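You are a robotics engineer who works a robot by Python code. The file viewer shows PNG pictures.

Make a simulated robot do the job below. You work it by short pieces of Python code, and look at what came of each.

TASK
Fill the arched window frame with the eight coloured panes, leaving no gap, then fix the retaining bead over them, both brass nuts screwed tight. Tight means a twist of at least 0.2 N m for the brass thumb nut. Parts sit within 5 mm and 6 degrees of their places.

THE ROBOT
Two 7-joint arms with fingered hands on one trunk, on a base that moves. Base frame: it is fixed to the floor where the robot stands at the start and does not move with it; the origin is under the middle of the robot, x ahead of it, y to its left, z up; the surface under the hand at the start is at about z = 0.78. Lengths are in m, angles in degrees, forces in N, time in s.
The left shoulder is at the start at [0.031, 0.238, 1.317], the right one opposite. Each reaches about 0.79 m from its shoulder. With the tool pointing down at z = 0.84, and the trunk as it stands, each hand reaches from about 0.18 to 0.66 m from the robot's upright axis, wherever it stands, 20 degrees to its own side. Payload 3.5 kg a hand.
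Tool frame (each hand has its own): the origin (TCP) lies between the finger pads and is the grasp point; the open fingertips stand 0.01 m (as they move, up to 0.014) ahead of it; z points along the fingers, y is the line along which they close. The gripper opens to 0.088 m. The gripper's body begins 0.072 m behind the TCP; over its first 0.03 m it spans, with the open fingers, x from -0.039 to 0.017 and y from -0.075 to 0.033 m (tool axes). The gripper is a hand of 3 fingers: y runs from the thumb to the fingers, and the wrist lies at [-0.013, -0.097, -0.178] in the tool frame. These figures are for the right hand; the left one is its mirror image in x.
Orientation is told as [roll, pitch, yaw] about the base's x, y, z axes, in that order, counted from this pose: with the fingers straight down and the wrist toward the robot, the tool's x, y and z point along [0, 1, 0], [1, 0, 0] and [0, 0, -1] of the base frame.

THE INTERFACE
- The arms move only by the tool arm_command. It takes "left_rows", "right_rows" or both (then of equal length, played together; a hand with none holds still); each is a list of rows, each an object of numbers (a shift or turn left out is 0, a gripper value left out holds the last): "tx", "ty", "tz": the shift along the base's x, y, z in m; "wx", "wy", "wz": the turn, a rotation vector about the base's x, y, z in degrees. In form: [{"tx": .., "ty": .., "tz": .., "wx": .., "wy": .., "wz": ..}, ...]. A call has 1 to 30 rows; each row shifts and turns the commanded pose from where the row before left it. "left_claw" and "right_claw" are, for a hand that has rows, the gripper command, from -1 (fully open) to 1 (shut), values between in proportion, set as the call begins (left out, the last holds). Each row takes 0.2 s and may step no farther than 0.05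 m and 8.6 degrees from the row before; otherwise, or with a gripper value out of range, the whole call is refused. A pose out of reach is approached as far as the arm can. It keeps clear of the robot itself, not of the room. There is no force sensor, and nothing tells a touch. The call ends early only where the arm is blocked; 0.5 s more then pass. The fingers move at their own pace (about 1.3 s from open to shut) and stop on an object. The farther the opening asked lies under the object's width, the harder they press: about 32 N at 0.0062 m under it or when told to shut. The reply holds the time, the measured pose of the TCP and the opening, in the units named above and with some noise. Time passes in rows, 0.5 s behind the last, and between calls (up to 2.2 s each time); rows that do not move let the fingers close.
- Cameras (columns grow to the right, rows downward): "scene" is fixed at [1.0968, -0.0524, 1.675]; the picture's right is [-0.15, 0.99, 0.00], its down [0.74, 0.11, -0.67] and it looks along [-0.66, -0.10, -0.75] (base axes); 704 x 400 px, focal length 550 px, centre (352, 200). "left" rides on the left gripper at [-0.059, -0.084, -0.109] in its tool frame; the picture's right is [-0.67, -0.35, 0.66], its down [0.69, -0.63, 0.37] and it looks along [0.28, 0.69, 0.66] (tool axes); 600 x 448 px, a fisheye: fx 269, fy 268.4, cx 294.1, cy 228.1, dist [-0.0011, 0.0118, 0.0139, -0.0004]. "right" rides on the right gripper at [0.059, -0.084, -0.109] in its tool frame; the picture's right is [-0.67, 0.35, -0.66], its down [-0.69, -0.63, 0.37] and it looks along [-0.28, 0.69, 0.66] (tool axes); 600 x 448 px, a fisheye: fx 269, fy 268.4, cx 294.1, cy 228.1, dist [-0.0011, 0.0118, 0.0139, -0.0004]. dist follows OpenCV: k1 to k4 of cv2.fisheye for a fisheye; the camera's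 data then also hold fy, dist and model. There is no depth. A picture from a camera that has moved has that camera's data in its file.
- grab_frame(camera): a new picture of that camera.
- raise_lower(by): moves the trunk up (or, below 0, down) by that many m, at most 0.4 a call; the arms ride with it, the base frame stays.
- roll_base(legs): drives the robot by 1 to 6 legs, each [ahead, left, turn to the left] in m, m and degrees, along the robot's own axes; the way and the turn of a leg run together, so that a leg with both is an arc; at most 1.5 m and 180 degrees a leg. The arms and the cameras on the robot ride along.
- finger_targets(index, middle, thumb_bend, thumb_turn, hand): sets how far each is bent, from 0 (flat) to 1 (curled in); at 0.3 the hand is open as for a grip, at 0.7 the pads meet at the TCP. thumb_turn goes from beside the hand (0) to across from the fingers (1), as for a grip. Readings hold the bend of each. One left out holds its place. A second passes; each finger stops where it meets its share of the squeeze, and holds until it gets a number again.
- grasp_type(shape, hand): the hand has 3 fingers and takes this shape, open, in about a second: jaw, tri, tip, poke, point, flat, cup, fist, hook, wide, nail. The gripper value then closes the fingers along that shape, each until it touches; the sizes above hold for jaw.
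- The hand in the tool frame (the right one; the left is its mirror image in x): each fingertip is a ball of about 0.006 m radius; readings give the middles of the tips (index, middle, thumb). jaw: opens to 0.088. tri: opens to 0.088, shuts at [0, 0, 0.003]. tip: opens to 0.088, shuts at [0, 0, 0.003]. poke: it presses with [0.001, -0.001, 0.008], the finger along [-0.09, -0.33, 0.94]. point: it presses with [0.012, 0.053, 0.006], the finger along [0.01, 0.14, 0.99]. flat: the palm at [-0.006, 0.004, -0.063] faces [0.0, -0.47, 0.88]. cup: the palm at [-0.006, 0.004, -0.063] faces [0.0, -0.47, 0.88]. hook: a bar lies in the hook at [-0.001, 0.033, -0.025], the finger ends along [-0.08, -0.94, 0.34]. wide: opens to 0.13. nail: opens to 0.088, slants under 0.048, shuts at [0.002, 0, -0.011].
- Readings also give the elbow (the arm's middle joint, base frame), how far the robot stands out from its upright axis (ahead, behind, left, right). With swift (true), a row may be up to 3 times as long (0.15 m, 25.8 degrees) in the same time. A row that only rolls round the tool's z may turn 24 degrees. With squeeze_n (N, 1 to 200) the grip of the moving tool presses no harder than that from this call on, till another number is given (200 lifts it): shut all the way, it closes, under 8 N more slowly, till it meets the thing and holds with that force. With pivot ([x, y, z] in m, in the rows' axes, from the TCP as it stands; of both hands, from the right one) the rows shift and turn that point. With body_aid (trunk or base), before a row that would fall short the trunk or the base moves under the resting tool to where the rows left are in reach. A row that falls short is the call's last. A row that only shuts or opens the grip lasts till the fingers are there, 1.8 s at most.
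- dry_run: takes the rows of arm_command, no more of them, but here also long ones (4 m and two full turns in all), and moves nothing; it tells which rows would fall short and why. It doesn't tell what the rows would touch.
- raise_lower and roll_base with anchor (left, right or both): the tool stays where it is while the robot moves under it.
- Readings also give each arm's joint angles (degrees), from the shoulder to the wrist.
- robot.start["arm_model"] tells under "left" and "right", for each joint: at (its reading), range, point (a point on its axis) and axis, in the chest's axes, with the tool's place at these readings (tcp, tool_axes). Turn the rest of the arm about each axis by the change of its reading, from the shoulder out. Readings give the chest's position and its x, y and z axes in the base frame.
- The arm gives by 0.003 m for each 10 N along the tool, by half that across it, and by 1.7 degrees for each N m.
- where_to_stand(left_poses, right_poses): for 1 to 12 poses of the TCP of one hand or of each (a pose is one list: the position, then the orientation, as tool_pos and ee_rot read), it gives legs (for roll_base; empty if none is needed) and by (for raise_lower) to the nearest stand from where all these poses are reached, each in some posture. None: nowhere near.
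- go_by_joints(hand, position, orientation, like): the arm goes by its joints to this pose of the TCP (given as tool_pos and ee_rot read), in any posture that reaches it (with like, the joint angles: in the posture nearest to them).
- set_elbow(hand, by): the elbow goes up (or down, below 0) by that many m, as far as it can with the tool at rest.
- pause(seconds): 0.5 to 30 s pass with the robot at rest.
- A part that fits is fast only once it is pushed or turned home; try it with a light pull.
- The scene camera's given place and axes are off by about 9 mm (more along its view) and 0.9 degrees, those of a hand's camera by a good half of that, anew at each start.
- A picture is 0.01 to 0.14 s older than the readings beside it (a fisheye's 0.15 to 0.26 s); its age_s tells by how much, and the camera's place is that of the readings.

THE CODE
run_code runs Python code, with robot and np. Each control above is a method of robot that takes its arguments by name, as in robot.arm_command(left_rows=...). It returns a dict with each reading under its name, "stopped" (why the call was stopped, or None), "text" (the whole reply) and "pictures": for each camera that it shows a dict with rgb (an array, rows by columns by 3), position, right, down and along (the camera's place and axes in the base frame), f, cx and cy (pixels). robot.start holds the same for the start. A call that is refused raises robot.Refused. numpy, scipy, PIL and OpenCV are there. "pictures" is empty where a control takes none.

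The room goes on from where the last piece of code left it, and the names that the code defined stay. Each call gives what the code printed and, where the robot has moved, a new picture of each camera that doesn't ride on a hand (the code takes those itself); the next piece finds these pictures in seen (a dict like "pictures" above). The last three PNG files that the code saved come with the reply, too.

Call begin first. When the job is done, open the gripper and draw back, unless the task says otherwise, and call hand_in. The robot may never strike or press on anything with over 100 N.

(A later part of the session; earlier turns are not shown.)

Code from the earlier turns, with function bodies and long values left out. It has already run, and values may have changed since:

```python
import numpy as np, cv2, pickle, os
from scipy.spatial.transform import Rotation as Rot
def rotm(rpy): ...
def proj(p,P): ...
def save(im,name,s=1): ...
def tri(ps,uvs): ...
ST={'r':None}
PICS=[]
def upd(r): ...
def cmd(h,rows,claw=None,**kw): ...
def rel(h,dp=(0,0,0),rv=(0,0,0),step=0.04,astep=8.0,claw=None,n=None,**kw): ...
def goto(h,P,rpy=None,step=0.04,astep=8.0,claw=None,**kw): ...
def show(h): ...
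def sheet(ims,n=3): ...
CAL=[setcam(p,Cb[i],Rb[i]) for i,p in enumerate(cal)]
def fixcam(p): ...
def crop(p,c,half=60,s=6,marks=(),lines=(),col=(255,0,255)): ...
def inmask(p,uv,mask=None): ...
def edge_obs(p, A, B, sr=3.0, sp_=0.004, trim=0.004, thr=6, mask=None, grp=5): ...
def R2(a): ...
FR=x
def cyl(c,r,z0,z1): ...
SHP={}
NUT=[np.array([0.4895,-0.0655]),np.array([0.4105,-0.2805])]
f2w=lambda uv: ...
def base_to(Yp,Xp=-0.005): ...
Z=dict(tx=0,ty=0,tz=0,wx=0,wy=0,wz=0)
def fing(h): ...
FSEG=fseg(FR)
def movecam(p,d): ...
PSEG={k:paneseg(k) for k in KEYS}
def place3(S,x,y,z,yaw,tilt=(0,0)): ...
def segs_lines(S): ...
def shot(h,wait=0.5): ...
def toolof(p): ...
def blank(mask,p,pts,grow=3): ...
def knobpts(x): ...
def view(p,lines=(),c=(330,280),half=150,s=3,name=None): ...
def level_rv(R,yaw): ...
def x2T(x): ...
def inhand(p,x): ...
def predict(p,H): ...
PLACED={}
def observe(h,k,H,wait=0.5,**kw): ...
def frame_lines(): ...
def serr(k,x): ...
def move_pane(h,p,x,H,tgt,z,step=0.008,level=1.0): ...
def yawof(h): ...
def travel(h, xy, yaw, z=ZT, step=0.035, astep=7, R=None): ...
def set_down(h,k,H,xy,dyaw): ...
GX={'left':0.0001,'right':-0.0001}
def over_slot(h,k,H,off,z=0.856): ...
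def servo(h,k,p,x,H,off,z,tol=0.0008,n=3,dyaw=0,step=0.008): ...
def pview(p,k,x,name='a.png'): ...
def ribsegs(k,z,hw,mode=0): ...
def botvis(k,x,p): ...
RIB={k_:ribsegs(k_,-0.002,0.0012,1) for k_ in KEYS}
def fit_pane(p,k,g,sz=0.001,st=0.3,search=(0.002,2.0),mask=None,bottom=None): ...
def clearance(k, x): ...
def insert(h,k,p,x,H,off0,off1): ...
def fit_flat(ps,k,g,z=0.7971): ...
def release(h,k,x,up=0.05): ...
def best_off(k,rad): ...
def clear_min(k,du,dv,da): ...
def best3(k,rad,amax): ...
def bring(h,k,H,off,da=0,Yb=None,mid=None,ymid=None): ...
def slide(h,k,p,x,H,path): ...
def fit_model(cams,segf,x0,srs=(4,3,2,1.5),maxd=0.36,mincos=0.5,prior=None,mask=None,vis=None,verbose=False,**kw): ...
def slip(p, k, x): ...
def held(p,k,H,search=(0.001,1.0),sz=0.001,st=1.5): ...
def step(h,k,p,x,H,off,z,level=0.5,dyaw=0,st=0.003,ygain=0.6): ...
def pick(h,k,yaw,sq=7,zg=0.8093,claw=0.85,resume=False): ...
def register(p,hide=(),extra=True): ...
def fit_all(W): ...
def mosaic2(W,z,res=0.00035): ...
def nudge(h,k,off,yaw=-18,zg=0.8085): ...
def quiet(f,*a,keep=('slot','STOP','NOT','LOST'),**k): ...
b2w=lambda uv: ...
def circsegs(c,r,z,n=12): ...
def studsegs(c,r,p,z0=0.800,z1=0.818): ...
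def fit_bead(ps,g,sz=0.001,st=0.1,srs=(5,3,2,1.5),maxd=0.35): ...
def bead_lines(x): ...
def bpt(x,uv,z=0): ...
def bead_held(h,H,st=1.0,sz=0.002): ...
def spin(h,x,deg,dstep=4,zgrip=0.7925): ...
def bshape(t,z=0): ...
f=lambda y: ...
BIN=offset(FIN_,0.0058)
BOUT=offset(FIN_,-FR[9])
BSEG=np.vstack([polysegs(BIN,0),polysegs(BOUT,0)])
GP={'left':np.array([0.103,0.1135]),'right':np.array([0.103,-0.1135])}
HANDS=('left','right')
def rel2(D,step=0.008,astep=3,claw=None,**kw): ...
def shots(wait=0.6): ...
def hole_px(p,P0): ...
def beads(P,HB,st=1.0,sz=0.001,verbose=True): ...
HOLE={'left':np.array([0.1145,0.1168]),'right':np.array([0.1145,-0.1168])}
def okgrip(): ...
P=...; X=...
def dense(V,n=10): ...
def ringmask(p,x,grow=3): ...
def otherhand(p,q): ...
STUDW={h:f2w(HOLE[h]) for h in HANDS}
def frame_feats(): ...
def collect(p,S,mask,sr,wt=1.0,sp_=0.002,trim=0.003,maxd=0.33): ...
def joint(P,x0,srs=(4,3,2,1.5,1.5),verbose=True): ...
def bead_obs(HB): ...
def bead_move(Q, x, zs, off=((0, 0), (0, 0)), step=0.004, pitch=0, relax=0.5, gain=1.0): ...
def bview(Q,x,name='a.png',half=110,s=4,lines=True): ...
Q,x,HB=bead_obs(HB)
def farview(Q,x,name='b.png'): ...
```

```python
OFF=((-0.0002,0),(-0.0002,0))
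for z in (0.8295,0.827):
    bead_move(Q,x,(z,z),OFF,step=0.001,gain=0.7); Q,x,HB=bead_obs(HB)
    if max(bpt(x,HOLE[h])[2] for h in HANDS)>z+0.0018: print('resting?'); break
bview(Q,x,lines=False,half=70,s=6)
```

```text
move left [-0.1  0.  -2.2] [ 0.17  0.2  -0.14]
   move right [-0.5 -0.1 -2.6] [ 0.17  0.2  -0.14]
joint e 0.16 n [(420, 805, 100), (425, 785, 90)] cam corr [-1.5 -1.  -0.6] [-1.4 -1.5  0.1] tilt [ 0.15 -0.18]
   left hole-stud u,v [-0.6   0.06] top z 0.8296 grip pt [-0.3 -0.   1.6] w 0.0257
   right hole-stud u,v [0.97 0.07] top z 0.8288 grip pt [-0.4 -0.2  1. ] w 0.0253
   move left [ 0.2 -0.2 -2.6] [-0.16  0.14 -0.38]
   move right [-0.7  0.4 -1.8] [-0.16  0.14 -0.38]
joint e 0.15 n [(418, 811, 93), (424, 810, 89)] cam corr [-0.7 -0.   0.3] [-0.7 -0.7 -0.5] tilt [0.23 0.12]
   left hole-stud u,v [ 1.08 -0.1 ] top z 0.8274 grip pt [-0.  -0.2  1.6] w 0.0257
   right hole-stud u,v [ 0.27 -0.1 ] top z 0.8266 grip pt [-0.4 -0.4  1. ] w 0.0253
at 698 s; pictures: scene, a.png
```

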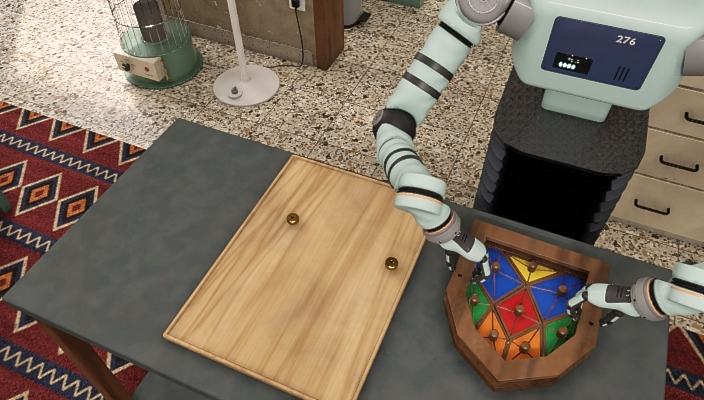

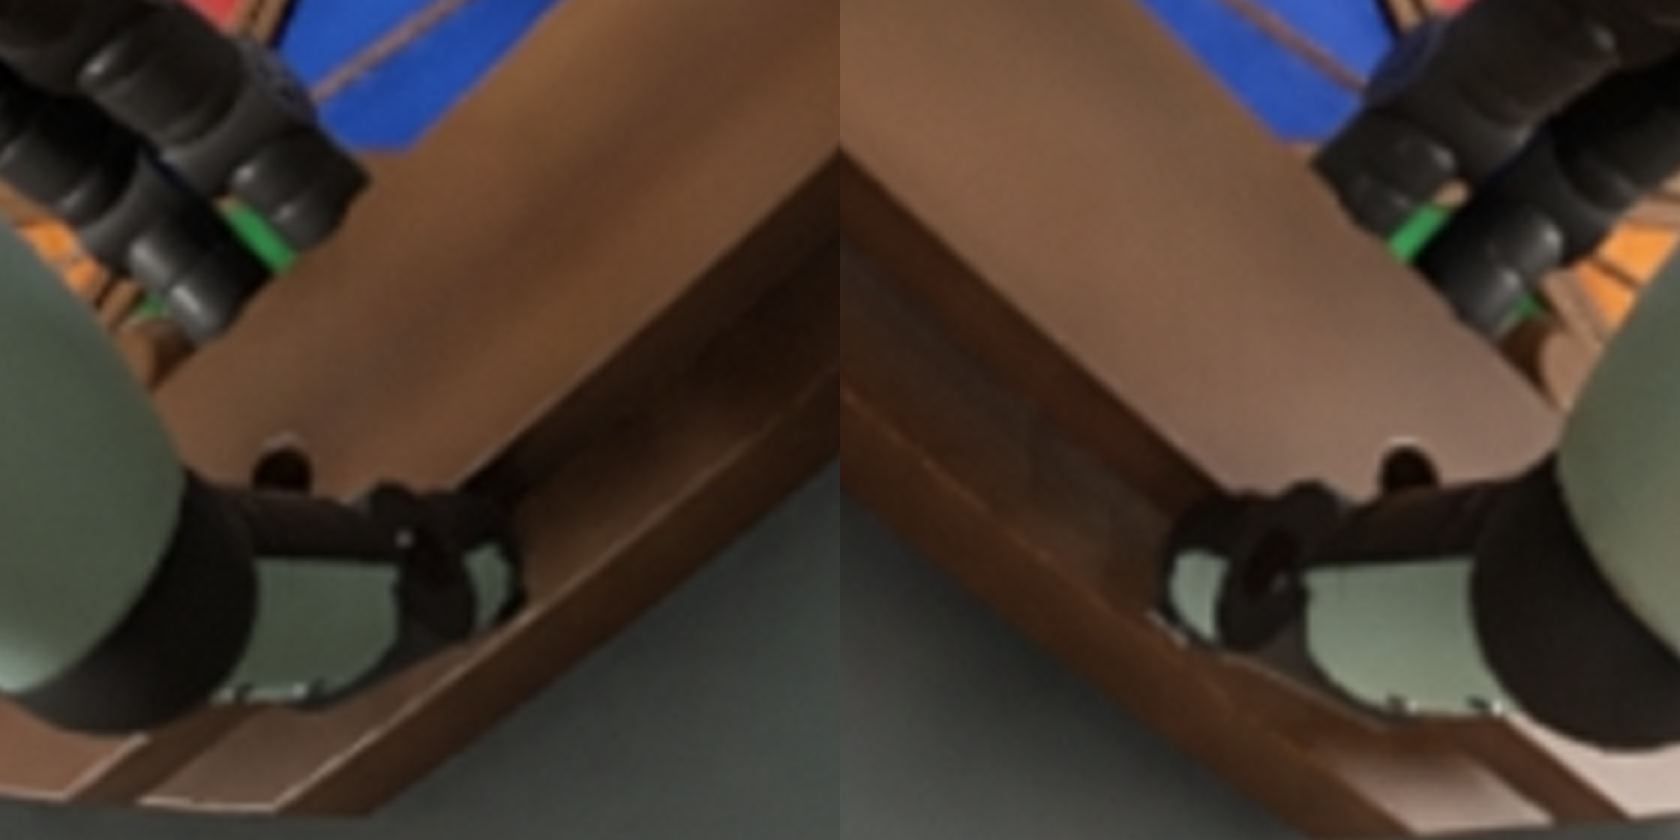

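```python
for z in (0.823,0.818,0.812,0.8075):
    bead_move(Q,x,(z,z),OFF,step=0.0015,gain=0.6); Q,x,HB=bead_obs(HB)
    if max(bpt(x,HOLE[h])[2] for h in HANDS)>z+0.0018: print('resting?'); break
bview(Q,x,lines=False,half=70,s=6)
```

```text
move left [-0.7  0.2 -4.4] [-0.22 -0.07  0.2 ]
   move right [-0.3  0.2 -3.6] [-0.22 -0.07  0.2 ]
joint e 0.15 n [(418, 792, 78), (422, 811, 86)] cam corr [-0.6 -0.7 -0.2] [-1.6 -1.8 -1.3] tilt [-0.25  0.44]
   left hole-stud u,v [-0.13  0.66] top z 0.8223 grip pt [-0.  -0.2  1.7] w 0.0257
   right hole-stud u,v [0.12 0.66] top z 0.8238 grip pt [-0.2 -0.4  1.1] w 0.0253
   move left [-0.2 -0.4 -4.4] [ 0.28 -0.34 -0.06]
   move right [-0.3 -0.3 -5.8] [ 0.28 -0.34 -0.06]
joint e 0.14 n [(420, 769, 75), (427, 780, 75)] cam corr [-0.6 -0.4 -0.1] [-1.5 -0.4 -0.4] tilt [-0.16 -0.01]
   left hole-stud u,v [ 0.26 -0.14] top z 0.8170 grip pt [-0.2 -0.1  1.8] w 0.0256
   right hole-stud u,v [ 0.12 -0.13] top z 0.8176 grip pt [-0.2 -0.4  1.1] w 0.0253
   move left [-0.3  0.1 -5. ] [ 0.15 -0.    0.03]
   move right [-0.1  0.2 -5.6] [ 0.15 -0.    0.03]
joint e 0.14 n [(419, 705, 68), (424, 704, 70)] cam corr [ 0.1 -0.9  0.1] [-0.9 -1.3 -0.3] tilt [ 0.38 -0.21]
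   left hole-stud u,v [0.7  0.22] top z 0.8124 grip pt [ 0.1 -0.   1.8] w 0.0257
   right hole-stud u,v [-0.76  0.23] top z 0.8107 grip pt [-0.1 -0.4  1.2] w 0.0253
   move left [-0.6 -0.1 -4.8] [-0.39  0.18  0.36]
   move right [ 0.3 -0.2 -3.2] [-0.39  0.18  0.36]
joint e 0.14 n [(420, 610, 0), (423, 617, 21)] cam corr [-1.  -0.8 -0.1] [-0.4 -0.5 -0.5] tilt [-0.27 -0.09]
   left hole-stud u,v [-0.13  0.23] top z 0.8069 grip pt [-0.  -0.6  1.7] w 0.0256
   right hole-stud u,v [-0.5   0.23] top z 0.8079 grip pt [-0.1 -0.8  1.1] w 0.0251
at 705 s; pictures: scene, a.png
```

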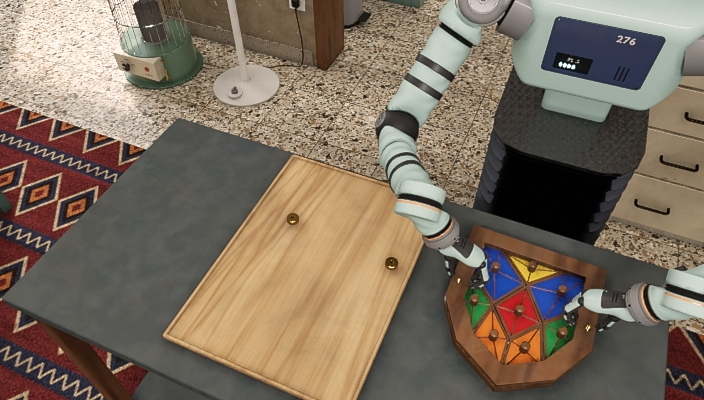

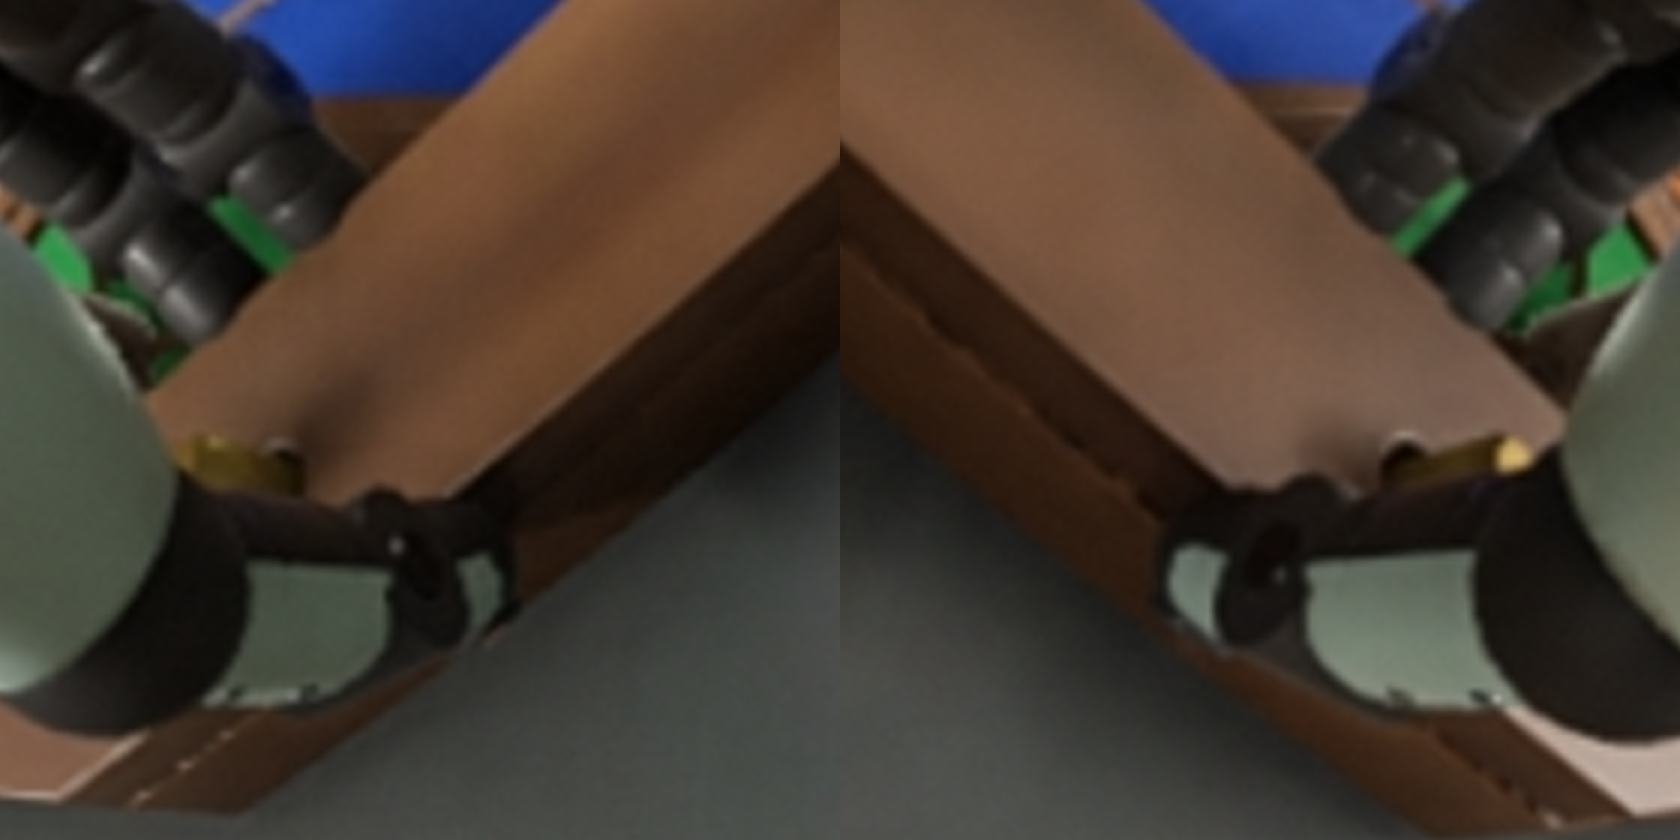

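```python
bead_move(Q,x,(0.8049,0.8049),((0,0),(0,0)),step=0.0012,gain=0.6); Q,x,HB=bead_obs(HB)
rel2({h:([0,0,0],[0,0,0]) for h in HANDS},claw=0.08)
rel2({h:([0,0,0.06],[0,0,0]) for h in HANDS},step=0.008)
P=shots(); Q,x=joint(P,x); XBF=x.copy(); print(x,FR[:3])
save(np.hstack([view(Q[h],c=(300,240),half=210,s=2) for h in HANDS]),'a.png')
```

```text
move left [ 0.1 -0.  -2. ] [0.26 0.05 0.09]
   move right [ 0.2 -0.4 -3. ] [0.26 0.05 0.09]
joint e 0.15 n [(420, 600, 0), (421, 596, 0)] cam corr [-1.3 -1.1 -0.6] [-0.6 -0.9 -0.6] tilt [-0.08  0.02]
   left hole-stud u,v [-0.18  0.01] top z 0.8064 grip pt [-0.4 -1.   1.5] w 0.0255
   right hole-stud u,v [-0.05  0.01] top z 0.8067 grip pt [ 0.  -1.2  0.9] w 0.0252
joint e 0.13 n [(407, 713, 0), (412, 788, 0)] cam corr [-0.7 -0.3 -1. ] [-0.5 -1.3 -0.8] tilt [0.08 0.12]
   left hole-stud u,v [0.06 0.01] top z 0.8064 grip pt [ 1.8 -0.1 60.2] w 0.0406
   right hole-stud u,v [0.12 0.01] top z 0.8062 grip pt [ 1.7 -0.7 59.2] w 0.0414
[  0.4392   0.2034   0.8065 -15.8527   0.0754   0.1164] [  0.4391   0.2035 -15.8687]
at 710 s; pictures: scene, a.png
```

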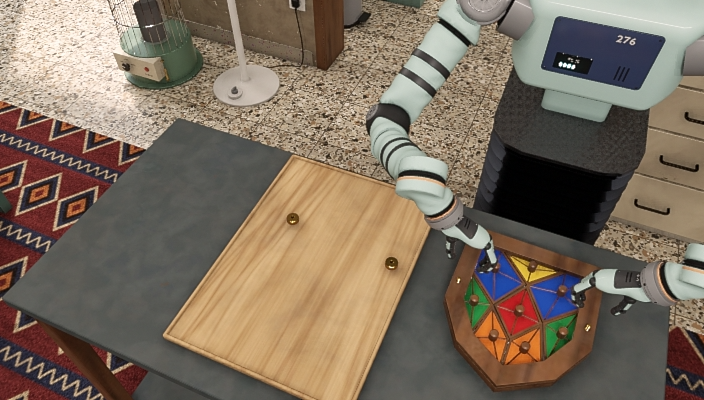

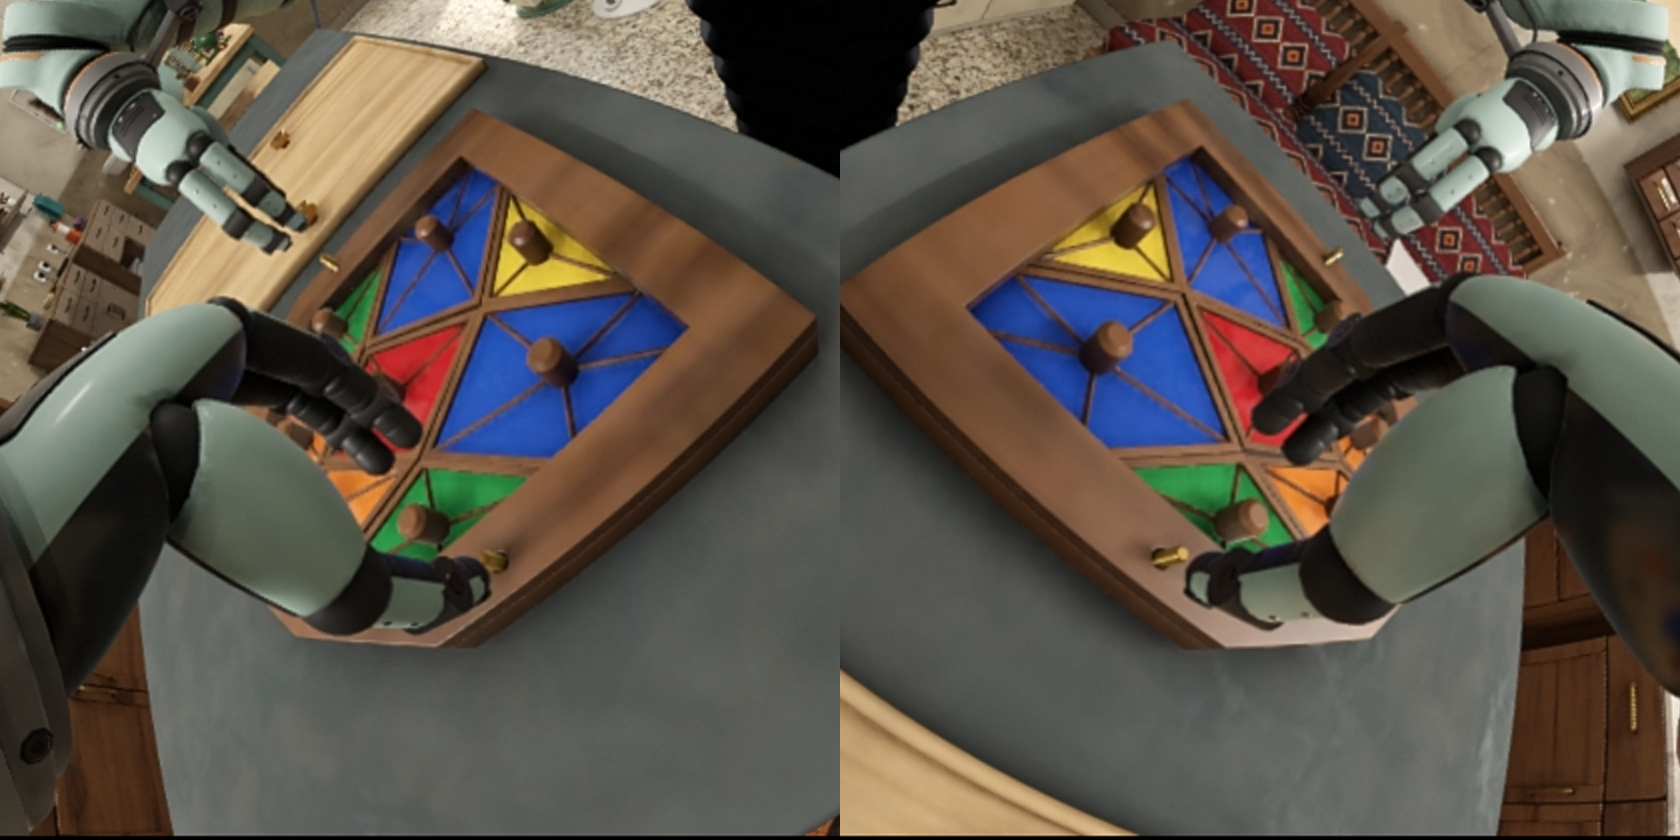

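```python
ims=[]
for h,s in (('left',1),('right',-1)):
    q=Q[h]; L=[np.array([[*f2w([u,s*0.1299]),z] for u in np.linspace(-0.027,0.03,10)]) for z in (0.8063,0.797,0.781)]
    ims.append(crop(q,proj(q,[*f2w([0.03,s*0.13]),0.797]),40,9,lines=L,col=(0,255,255)))
save((255*(np.hstack(ims)/255)**0.55).astype(np.uint8),'a.png')
# nut close-ups from earlier low passes
cand=[]
for q in PICS:
    if q['hand']=='scene' or q['id']<33: continue
    q2=fixcam(q)
    for i,c in enumerate(NUT):
        v=q2['position']-[*c,0.795]; d=np.linalg.norm(v); uv=proj(q2,[*c,0.795])
        if inmask(q2,uv) and d<0.26: cand.append((v[2]/d,d,q['id'],i))
cand.sort(); print(cand[:3],len(cand))
sel=[cand[0],cand[3],cand[len(cand)//4],cand[len(cand)//2],cand[-1],cand[-8]]
ims=[]
for _,d,j,i in sel:
    q=fixcam(PICS[j]); c=NUT[i]
    ims.append(crop(q,proj(q,[*c,0.795]),28,9,lines=cyl(c,0.0125,0.792,0.802)+cyl(c,0.006,0.786,0.786),col=(0,255,255)))
save(sheet(ims),'b.png')
```

```text
[(np.float64(0.3893029268636082), np.float64(0.2577284003001648), 285, 1), (np.float64(0.39807661126918886), np.float64(0.2397761177352121), 280, 1), (np.float64(0.39828220139950543), np.float64(0.23990299895613296), 279, 1)] 95
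at 710 s; pictures: a.png, b.png
```

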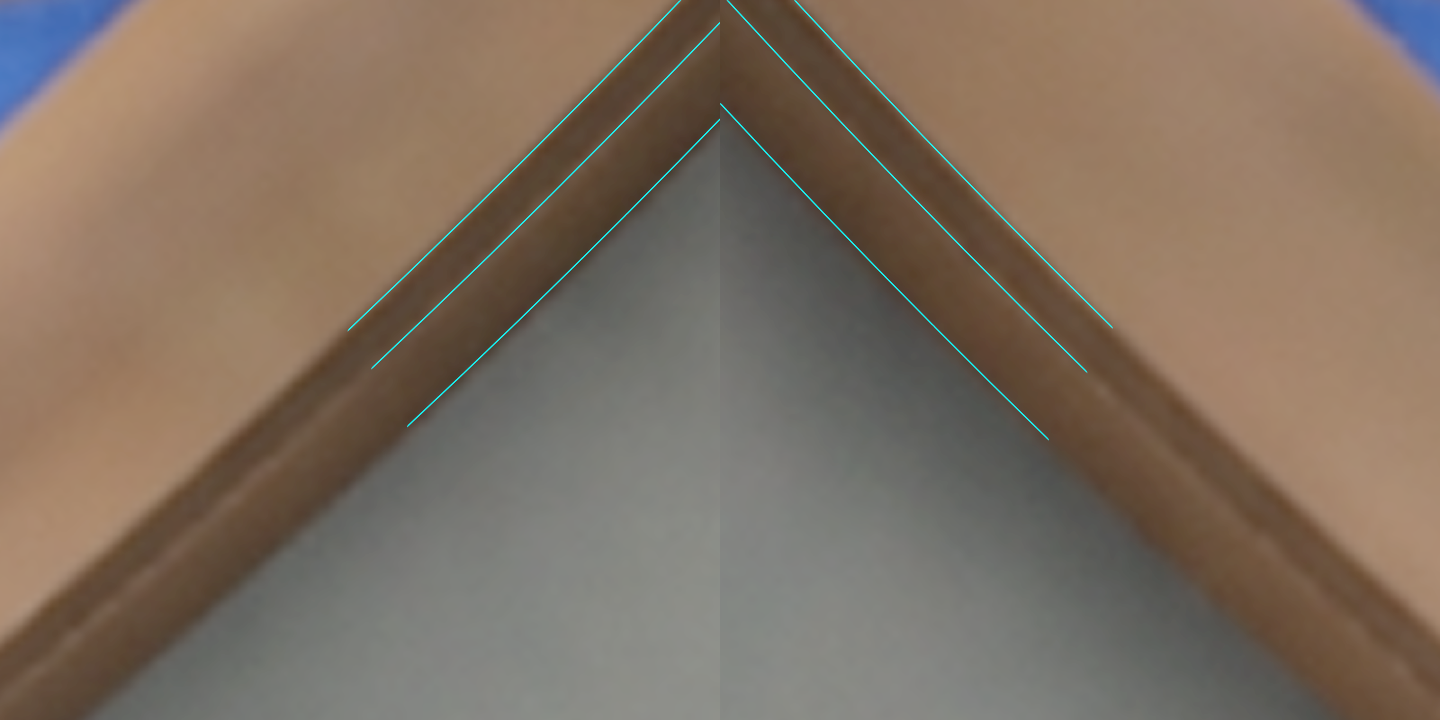

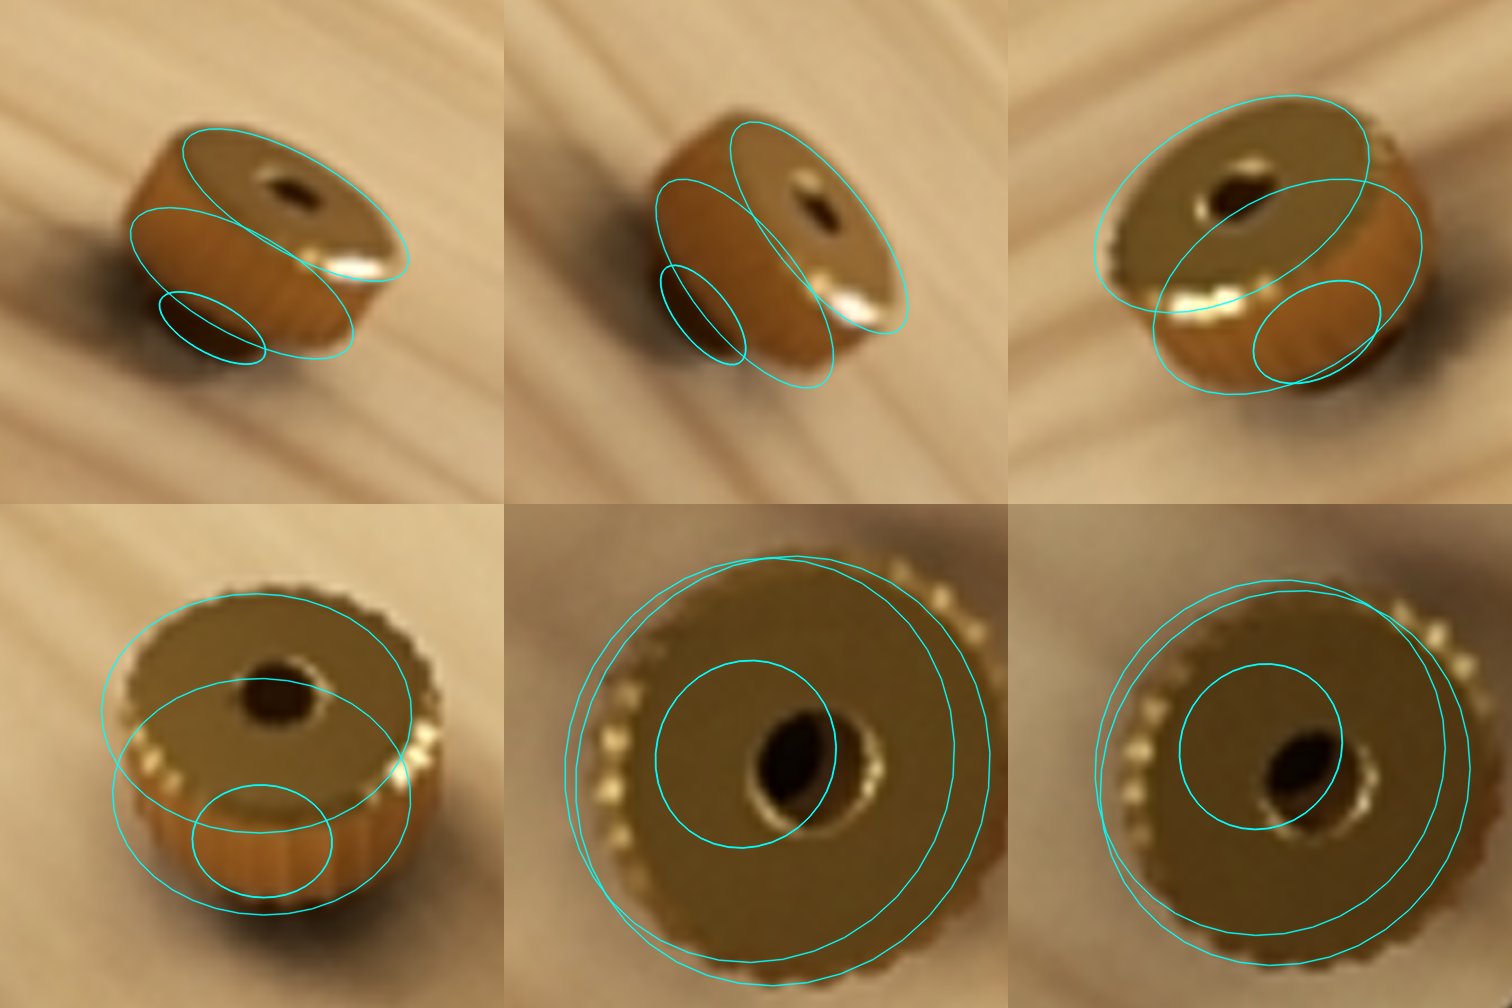

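```python
travel('left',(0.60,0.36),-60,z=0.96); show('left')
upd(robot.grasp_type(shape='tri',hand='right')); cmd('right',[Z],0.1)
NUT=[np.array([0.4905,-0.0665]),np.array([0.4105,-0.2805])]
def nutsegs(p,x,r=0.0127,ztop=-0.0008,zbot=-0.0102,rh=0.0032):
    # x: top face centre and tilt
    c=np.array(x[:3]); R=Rot.from_rotvec([np.radians(x[3]),np.radians(x[4]),0]).as_matrix()
    v=p['position']-c; a0=np.arctan2(v[1],v[0]); S=[]
    for a in np.radians(np.arange(0,360,10)):
        near=np.cos(a)>0.2; far=np.cos(a)<-0.05
        if not (near or far): continue
        d=np.array([np.cos(a+a0),np.sin(a+a0),0]); t=np.array([-d[1],d[0],0])*0.0002
        P=d*r+[0,0,zbot if near else ztop]; S.append([P-t,P+t])
    for a in np.radians(np.arange(0,360,20)):
        d=np.array([np.cos(a+a0),np.sin(a+a0),0]); t=np.array([-d[1],d[0],0])*0.0002; S.append([d*rh-t,d*rh+t])
    return np.array(S)@R.T+c
def nut_lines(x):
    R=Rot.from_rotvec([np.radians(x[3]),np.radians(x[4]),0]).as_matrix()
    return [L@R.T+x[:3] for L in cyl((0,0),0.0127,-0.0102,-0.0008)+cyl((0,0),0.0032,0,0)]
travel('right',NUT[0],60,z=0.86); show('right')
goto('right',[*NUT[0],0.83],[0,0,60],step=0.012)
p=shot('right'); x=np.r_[NUT[0],0.8028,0,0]
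save(np.hstack([crop(p,proj(p,x[:3]),45,8,lines=nut_lines(x),col=(0,255,255)),crop(p,proj(p,x[:3]),45,8)]),'a.png')
```

```text
left [0.5987, 0.3587, 0.9632] [-0.2, -0.1, -60.0] w 0.0406 q [61.8, 69.1, -41.7, 111.2, 102.1, -74.3, 27.6] elb [0.4207, 0.6968, 1.092] t 712.2
right [0.4895, -0.0672, 0.8629] [0.3, 0.0, 59.7] w 0.0392 q [38.0, 41.2, -5.9, 93.1, 111.7, -111.1, -11.6] elb [0.1828, -0.1584, 0.936] t 716.2
at 718 s; pictures: scene, a.png
```

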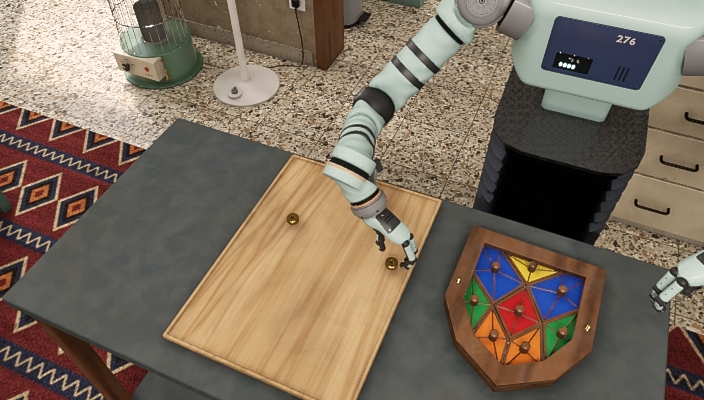

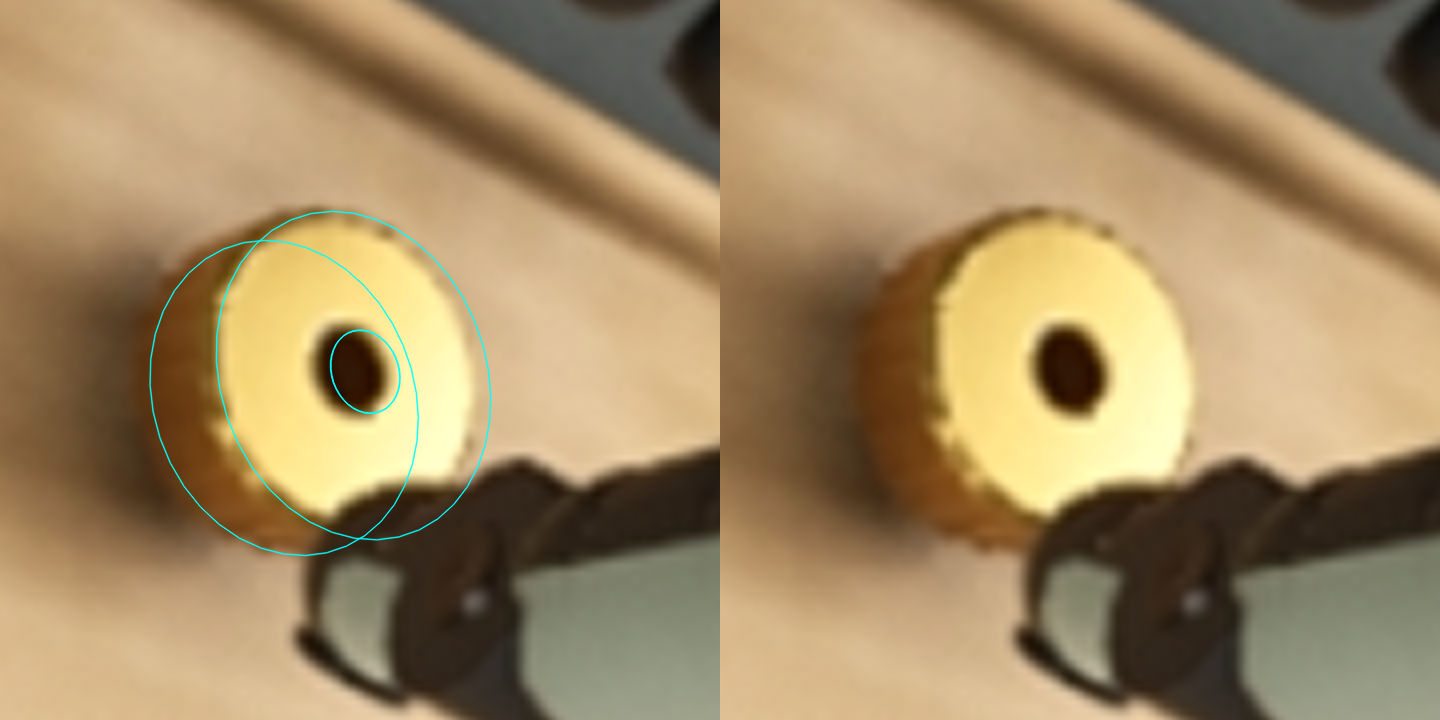

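```python
def fit_nut(p,g,sxy=0.003,sz=0.0003,st=0.3,srs=(4,3,2,1.5),mask=None,**kw):
    g=np.array(g,float); m=p['mask'] if mask is None else mask
    return fit_model([p],lambda x:nutsegs(p,x,**kw),g,srs=srs,mask=m,trim=0.0001,grp=1,mincos=0.2,prior=lambda x:(x-g)/[sxy,sxy,sz,st,st]*0.5)
for i in (0,1):
    ps=[];us=[]
    for q in CAL:
        P0=np.r_[NUT[i],0.8028]; v=q['position']-P0
        if np.linalg.norm(v)<0.27 and v[2]/np.linalg.norm(v)>0.55 and inmask(q,proj(q,P0)):
            uv=proj(q,P0); x0,y0=np.round(uv).astype(int); a=cv2.GaussianBlur(q['rgb'][y0-6:y0+7,x0-6:x0+7].astype(np.float32).sum(-1),(0,0),0.7)
            w=np.clip(np.median(a)*0.75-a,0,None); yy,xx=np.mgrid[-6:7,-6:7]
            if w.sum()>50: ps.append(q); us.append(np.array([x0+(w*xx).sum()/w.sum(),y0+(w*yy).sum()/w.sum()]))
    Xn,err=tri(ps,us); print(i,Xn,np.round(err,1)); NUT[i]=Xn[:2]
ZN=0.8025
def nut_pick(h,c,yaw,claw0=0.22,zrel=-0.0028):
    g=np.r_[c,ZN,0,0]
    cmd(h,[Z],claw0); goto(h,[*c,0.83],[0,0,yaw],step=0.012,astep=7)
    for zt in (0.014,0.006,zrel,zrel,zrel):
        p=shot(h); x,e,n=fit_nut(p,g,srs=(5,4,3,2,1.5)); tp,tR=toolof(p); loc=tR.T@(x[:3]-tp)
        print('nut',x,round(e,2),n,'in tool',np.round(loc*1000,1))
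        if zt==zrel and np.all(np.abs(loc-[GX[h],0,zrel])<[0.0006,0.001,0.0008]): break
        tgt=x[:3]-rotm([0,0,yaw])@[GX[h],0,zt]
        if rel(h,tgt-tp,level_rv(tR,yaw),step=0.008)['stopped']: break
    p=shot(h); x,e,n=fit_nut(p,g); tp,tR=toolof(p); print('nut in tool',np.round(tR.T@(x[:3]-tp)*1000,1)); return p,x
p,x=nut_pick('right',NUT[0],20)
def nview(p,x,half=50,s=7,lines=True): return crop(p,proj(p,x[:3]-[0,0,0.004]),half,s,lines=nut_lines(x) if lines else [],col=(0,255,255))
save(nview(p,x),'a.png'); fing('right')
```

```text
0 [ 0.4325 -0.235   1.108 ] [3024.5]
1 [ 0.4097 -0.2798  0.8039] [0.1 0.5 0.2 0.2 1.1 1.6]
nut [ 0.4351 -0.2352  0.8025  0.0011  0.0005] 0.17 4 in tool [-0.9  3.4 25.9]
Traceback (most recent call last):
  File "code89", line 19, in nut_pick
    p=shot(h); x,e,n=fit_nut(p,g,srs=(5,4,3,2,1.5)); tp,tR=toolof(p); loc=tR.T@(x[:3]-tp)
                     ~~~~~~~^^^^^^^^^^^^^^^^^^^^^^^
  File "code89", line 4, in fit_nut
    return fit_model([p],lambda x:nutsegs(p,x,**kw),g,srs=srs,mask=m,trim=0.0001,grp=1,mincos=0.2,prior=lambda x:(x-g)/[sxy,sxy,sz,st,st]*0.5)
  File "code53", line 19, in fit_model
    r=f(x); r2=pf(x); w=1/np.sqrt(1+(r/(max(0.4,sr/4)*(2 if it==0 else 1)))**2)
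  File "code53", line 16, in f
    S=segf(x); return np.concatenate([((proj(p,S[si,0]+t[:,None]*(S[si,1]-S[si,0]))-u)*n).sum(1)*np.sqrt(w) for p,si,t,u,n,w in O])
                      ~~~~~~~~~~~~~~^^^^^^^^^^^^^^^^^^^^^^^^^^^^^^^^^^^^^^^^^^^^^^^^^^^^^^^^^^^^^^^^^^^^^^^^^^^^^^^^^^^^^^^^^^^^^^^
ValueError: need at least one array to concatenate
at 724 s; pictures: scene
```

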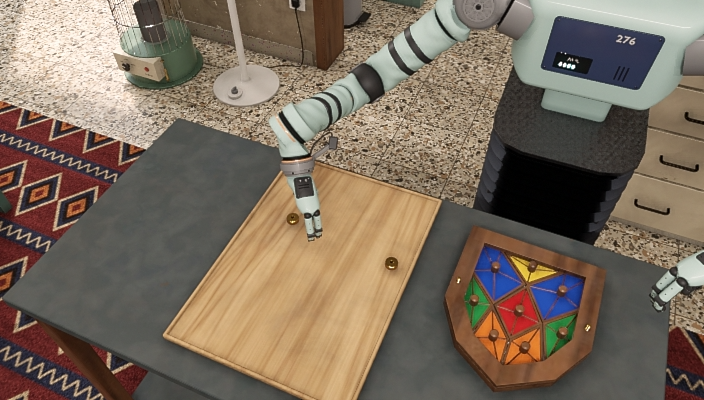

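```python
NUT[0]=np.array([0.4897,-0.0672]); ZN=0.803
rel('right',(0,0,0.03),step=0.015)
def nut_pick(h,c,yaw,claw0=0.22,zrel=-0.0028):
    g=np.r_[c,ZN,0,0]
    travel(h,c,yaw,z=0.85); cmd(h,[Z],claw0); goto(h,[*c,0.83],[0,0,yaw],step=0.012,astep=7)
    for zt in (0.014,0.006,zrel,zrel,zrel):
        p=shot(h); x,e,n=fit_nut(p,g,srs=(5,4,3,2,1.5)); tp,tR=toolof(p); loc=tR.T@(x[:3]-tp)
        print('nut',x,round(e,2),n,'in tool',np.round(loc*1000,1))
        if n<25 or e>0.6: print('bad fit'); return p,x
        if zt==zrel and np.all(np.abs(loc-[GX[h],0,zrel])<[0.0006,0.001,0.0008]): break
        tgt=x[:3]-rotm([0,0,yaw])@[GX[h],0,zt]
        if rel(h,tgt-tp,level_rv(tR,yaw),step=0.008)['stopped']: break
    p=shot(h); x,e,n=fit_nut(p,g); tp,tR=toolof(p); print('nut in tool',np.round(tR.T@(x[:3]-tp)*1000,1)); return p,x
def nview(p,x,half=50,s=7,lines=True): return crop(p,proj(p,x[:3]-[0,0,0.004]),half,s,lines=nut_lines(x) if lines else [],col=(0,255,255))
p,x=nut_pick('right',NUT[0],20)
save(nview(p,x),'a.png'); fing('right')
```

```text
nut [ 0.4905 -0.0664  0.8028 -0.0221  0.1014] 0.2 84 in tool [ 0.1  0.9 26.3]
nut [ 0.4904 -0.0662  0.8027 -0.0756  0.1626] 0.39 82 in tool [ 1.7  2.  14.6]
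nut [ 0.4896 -0.0665  0.8028 -0.0566  0.1132] 0.21 72 in tool [-0.4 -1.3  4.7]
nut [ 0.4903 -0.0667  0.8028 -0.0335  0.0074] 0.19 58 in tool [ 0.1  0.2 -2.6]
nut in tool [ 0.2  0.1 -2.6]
right w 0.0336 [[0.0068, 0.0228, 0.0028], [-0.0069, 0.0234, 0.0034], [0.0, -0.0241, 0.0031]] [0.55, 0.55, 0.55, 1.0]
at 732 s; pictures: scene, a.png
```

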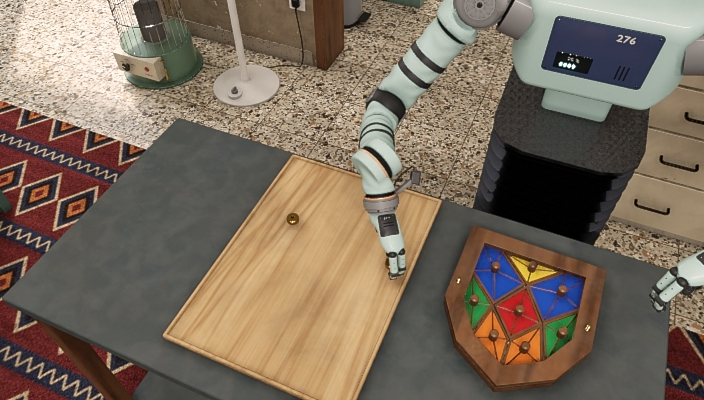

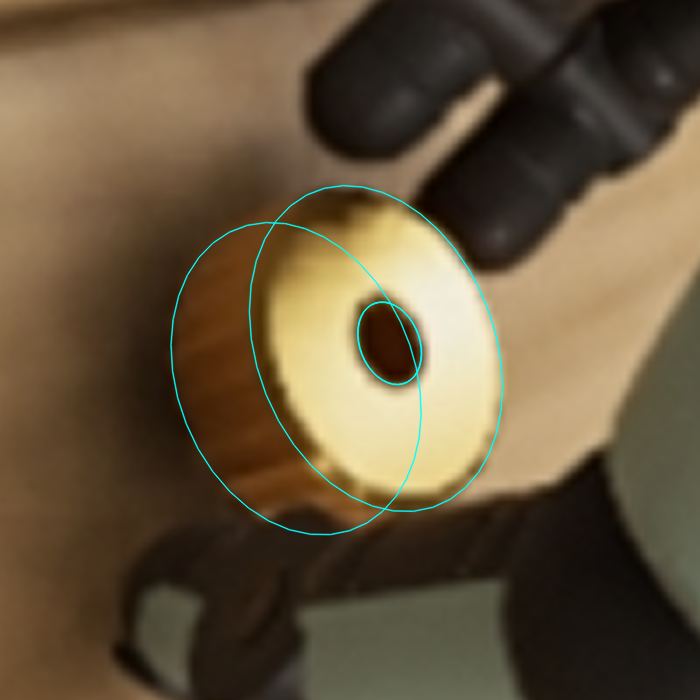

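```python
import inspect
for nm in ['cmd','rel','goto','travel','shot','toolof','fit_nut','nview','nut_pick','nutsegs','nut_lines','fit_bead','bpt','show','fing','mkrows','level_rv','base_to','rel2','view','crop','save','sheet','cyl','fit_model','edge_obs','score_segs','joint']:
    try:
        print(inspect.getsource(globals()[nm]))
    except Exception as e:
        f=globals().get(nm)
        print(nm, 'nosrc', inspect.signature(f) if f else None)
print(STUDW, NUT, HOLE, GX)
show('right'); show('left')
```

```text
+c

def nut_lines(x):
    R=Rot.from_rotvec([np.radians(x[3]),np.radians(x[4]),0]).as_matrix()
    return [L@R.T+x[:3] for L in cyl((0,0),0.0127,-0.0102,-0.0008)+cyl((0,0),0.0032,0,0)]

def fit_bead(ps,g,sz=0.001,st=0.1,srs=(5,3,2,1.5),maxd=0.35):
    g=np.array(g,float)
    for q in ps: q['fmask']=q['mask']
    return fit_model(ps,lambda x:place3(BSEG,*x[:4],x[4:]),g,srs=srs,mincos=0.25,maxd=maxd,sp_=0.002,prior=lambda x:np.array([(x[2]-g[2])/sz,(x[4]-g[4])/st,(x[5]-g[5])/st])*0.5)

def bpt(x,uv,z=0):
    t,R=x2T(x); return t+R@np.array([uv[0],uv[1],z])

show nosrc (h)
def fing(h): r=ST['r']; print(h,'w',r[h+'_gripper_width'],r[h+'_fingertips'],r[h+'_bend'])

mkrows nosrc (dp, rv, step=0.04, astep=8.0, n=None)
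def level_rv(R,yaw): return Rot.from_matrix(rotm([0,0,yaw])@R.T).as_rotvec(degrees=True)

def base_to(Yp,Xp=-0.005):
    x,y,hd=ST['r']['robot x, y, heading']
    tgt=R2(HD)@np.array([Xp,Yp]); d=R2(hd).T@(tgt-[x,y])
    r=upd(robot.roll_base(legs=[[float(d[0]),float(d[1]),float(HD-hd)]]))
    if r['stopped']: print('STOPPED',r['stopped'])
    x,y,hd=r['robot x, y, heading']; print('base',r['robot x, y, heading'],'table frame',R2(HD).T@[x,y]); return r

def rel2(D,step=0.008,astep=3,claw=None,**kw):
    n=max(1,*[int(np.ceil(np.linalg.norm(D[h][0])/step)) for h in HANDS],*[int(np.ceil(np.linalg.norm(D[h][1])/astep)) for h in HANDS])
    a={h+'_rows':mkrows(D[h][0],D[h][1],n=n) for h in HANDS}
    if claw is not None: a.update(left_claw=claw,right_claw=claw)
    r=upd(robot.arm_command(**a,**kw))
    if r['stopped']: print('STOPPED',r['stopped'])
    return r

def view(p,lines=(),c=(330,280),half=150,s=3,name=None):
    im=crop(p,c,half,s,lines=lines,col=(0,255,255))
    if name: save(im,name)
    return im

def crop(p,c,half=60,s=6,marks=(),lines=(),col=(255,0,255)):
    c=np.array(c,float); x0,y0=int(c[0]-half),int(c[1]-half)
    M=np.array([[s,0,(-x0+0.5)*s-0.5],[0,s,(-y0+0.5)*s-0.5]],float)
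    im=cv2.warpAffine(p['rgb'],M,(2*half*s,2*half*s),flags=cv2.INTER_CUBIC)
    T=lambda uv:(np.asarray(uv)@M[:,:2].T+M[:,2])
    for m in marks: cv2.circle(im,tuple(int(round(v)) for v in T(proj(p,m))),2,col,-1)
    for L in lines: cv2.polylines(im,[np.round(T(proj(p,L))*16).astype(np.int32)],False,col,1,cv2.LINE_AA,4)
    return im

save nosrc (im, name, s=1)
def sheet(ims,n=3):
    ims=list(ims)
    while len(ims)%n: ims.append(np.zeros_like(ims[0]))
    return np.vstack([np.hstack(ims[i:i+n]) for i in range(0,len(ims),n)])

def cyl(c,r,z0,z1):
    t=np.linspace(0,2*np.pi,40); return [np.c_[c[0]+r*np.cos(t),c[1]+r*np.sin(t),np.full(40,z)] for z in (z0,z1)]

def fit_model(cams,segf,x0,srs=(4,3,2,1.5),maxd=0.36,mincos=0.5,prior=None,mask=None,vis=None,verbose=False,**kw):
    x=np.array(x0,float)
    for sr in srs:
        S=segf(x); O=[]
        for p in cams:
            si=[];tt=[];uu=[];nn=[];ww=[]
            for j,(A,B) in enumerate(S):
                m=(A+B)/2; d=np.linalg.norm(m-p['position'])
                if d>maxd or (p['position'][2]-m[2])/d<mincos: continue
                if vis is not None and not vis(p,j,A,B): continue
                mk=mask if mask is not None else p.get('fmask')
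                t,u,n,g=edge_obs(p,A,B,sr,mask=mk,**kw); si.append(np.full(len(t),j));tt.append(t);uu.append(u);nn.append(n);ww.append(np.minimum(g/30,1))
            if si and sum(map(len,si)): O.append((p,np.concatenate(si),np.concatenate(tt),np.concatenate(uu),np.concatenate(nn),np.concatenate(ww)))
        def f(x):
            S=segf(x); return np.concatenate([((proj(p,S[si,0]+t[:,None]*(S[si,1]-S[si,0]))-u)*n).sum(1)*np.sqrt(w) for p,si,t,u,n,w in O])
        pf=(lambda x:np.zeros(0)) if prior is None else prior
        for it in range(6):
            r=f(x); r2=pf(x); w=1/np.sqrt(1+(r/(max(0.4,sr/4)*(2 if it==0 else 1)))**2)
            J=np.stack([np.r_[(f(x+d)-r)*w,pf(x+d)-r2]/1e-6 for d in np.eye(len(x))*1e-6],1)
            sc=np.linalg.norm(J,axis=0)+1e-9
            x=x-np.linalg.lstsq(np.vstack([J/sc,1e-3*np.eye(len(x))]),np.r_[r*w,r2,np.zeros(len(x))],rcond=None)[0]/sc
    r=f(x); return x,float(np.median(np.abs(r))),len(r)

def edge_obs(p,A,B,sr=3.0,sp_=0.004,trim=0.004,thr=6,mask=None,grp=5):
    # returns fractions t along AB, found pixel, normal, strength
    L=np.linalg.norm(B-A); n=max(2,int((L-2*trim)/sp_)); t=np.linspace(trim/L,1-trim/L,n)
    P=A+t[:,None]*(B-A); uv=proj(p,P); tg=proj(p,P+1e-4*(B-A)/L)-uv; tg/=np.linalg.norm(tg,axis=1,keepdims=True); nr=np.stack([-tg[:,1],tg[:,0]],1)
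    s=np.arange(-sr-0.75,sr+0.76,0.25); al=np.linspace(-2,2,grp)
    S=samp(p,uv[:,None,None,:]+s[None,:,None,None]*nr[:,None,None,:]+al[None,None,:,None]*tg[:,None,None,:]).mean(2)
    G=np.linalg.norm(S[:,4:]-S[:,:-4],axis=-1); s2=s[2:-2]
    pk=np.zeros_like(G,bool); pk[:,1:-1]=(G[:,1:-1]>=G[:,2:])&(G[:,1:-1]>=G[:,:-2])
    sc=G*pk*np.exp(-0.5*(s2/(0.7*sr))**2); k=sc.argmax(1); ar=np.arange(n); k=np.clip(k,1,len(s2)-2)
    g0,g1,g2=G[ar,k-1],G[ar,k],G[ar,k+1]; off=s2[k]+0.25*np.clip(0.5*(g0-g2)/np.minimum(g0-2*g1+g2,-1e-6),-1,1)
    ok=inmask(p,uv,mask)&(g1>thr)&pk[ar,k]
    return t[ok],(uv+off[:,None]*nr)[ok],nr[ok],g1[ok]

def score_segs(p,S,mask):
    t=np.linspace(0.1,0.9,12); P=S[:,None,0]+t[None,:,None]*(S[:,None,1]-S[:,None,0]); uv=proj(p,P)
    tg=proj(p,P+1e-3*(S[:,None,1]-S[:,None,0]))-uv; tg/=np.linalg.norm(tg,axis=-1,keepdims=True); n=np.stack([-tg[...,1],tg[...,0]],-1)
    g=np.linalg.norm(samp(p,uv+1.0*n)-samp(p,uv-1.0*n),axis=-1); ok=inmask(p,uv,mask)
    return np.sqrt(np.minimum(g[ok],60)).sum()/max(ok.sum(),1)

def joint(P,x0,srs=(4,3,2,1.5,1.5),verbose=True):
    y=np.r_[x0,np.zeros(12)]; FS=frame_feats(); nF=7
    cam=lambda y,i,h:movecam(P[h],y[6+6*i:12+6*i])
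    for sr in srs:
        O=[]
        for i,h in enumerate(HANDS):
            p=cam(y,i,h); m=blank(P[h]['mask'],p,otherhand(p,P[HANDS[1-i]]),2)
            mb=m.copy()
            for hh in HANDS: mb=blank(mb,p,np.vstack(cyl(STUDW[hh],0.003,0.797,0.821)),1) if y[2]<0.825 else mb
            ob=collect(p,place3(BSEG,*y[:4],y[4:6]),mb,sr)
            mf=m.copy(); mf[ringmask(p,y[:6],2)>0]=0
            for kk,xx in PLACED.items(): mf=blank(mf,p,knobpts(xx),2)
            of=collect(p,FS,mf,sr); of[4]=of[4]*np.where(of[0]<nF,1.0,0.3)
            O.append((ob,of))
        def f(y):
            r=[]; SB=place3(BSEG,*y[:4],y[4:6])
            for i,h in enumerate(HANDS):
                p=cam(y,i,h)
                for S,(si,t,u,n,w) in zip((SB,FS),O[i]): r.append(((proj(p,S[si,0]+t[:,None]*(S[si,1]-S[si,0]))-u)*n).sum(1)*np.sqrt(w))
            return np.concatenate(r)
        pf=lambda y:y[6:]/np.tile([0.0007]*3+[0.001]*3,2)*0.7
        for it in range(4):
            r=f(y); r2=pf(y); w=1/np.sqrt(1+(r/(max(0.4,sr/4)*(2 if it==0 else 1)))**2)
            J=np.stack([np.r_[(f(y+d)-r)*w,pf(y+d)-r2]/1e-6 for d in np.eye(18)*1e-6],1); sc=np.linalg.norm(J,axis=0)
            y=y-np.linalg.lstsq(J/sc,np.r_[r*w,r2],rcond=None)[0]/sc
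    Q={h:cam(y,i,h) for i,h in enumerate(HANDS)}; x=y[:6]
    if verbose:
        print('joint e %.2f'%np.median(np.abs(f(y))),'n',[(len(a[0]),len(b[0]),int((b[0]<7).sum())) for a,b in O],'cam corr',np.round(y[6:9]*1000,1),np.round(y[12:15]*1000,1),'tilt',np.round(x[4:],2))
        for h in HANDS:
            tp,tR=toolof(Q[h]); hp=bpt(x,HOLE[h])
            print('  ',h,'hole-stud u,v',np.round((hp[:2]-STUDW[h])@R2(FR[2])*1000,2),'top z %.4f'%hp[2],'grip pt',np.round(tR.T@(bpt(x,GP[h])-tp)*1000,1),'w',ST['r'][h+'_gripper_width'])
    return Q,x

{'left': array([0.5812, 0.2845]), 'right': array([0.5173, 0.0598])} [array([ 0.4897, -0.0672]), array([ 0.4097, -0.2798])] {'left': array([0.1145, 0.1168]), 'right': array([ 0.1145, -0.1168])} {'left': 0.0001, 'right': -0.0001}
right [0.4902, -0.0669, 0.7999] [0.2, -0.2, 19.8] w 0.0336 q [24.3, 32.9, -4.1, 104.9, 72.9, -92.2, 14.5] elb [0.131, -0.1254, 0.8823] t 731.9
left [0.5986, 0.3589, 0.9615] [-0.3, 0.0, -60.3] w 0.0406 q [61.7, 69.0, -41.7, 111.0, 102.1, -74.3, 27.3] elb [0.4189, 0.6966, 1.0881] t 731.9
at 732 s; pictures: none, as the robot has not moved
```

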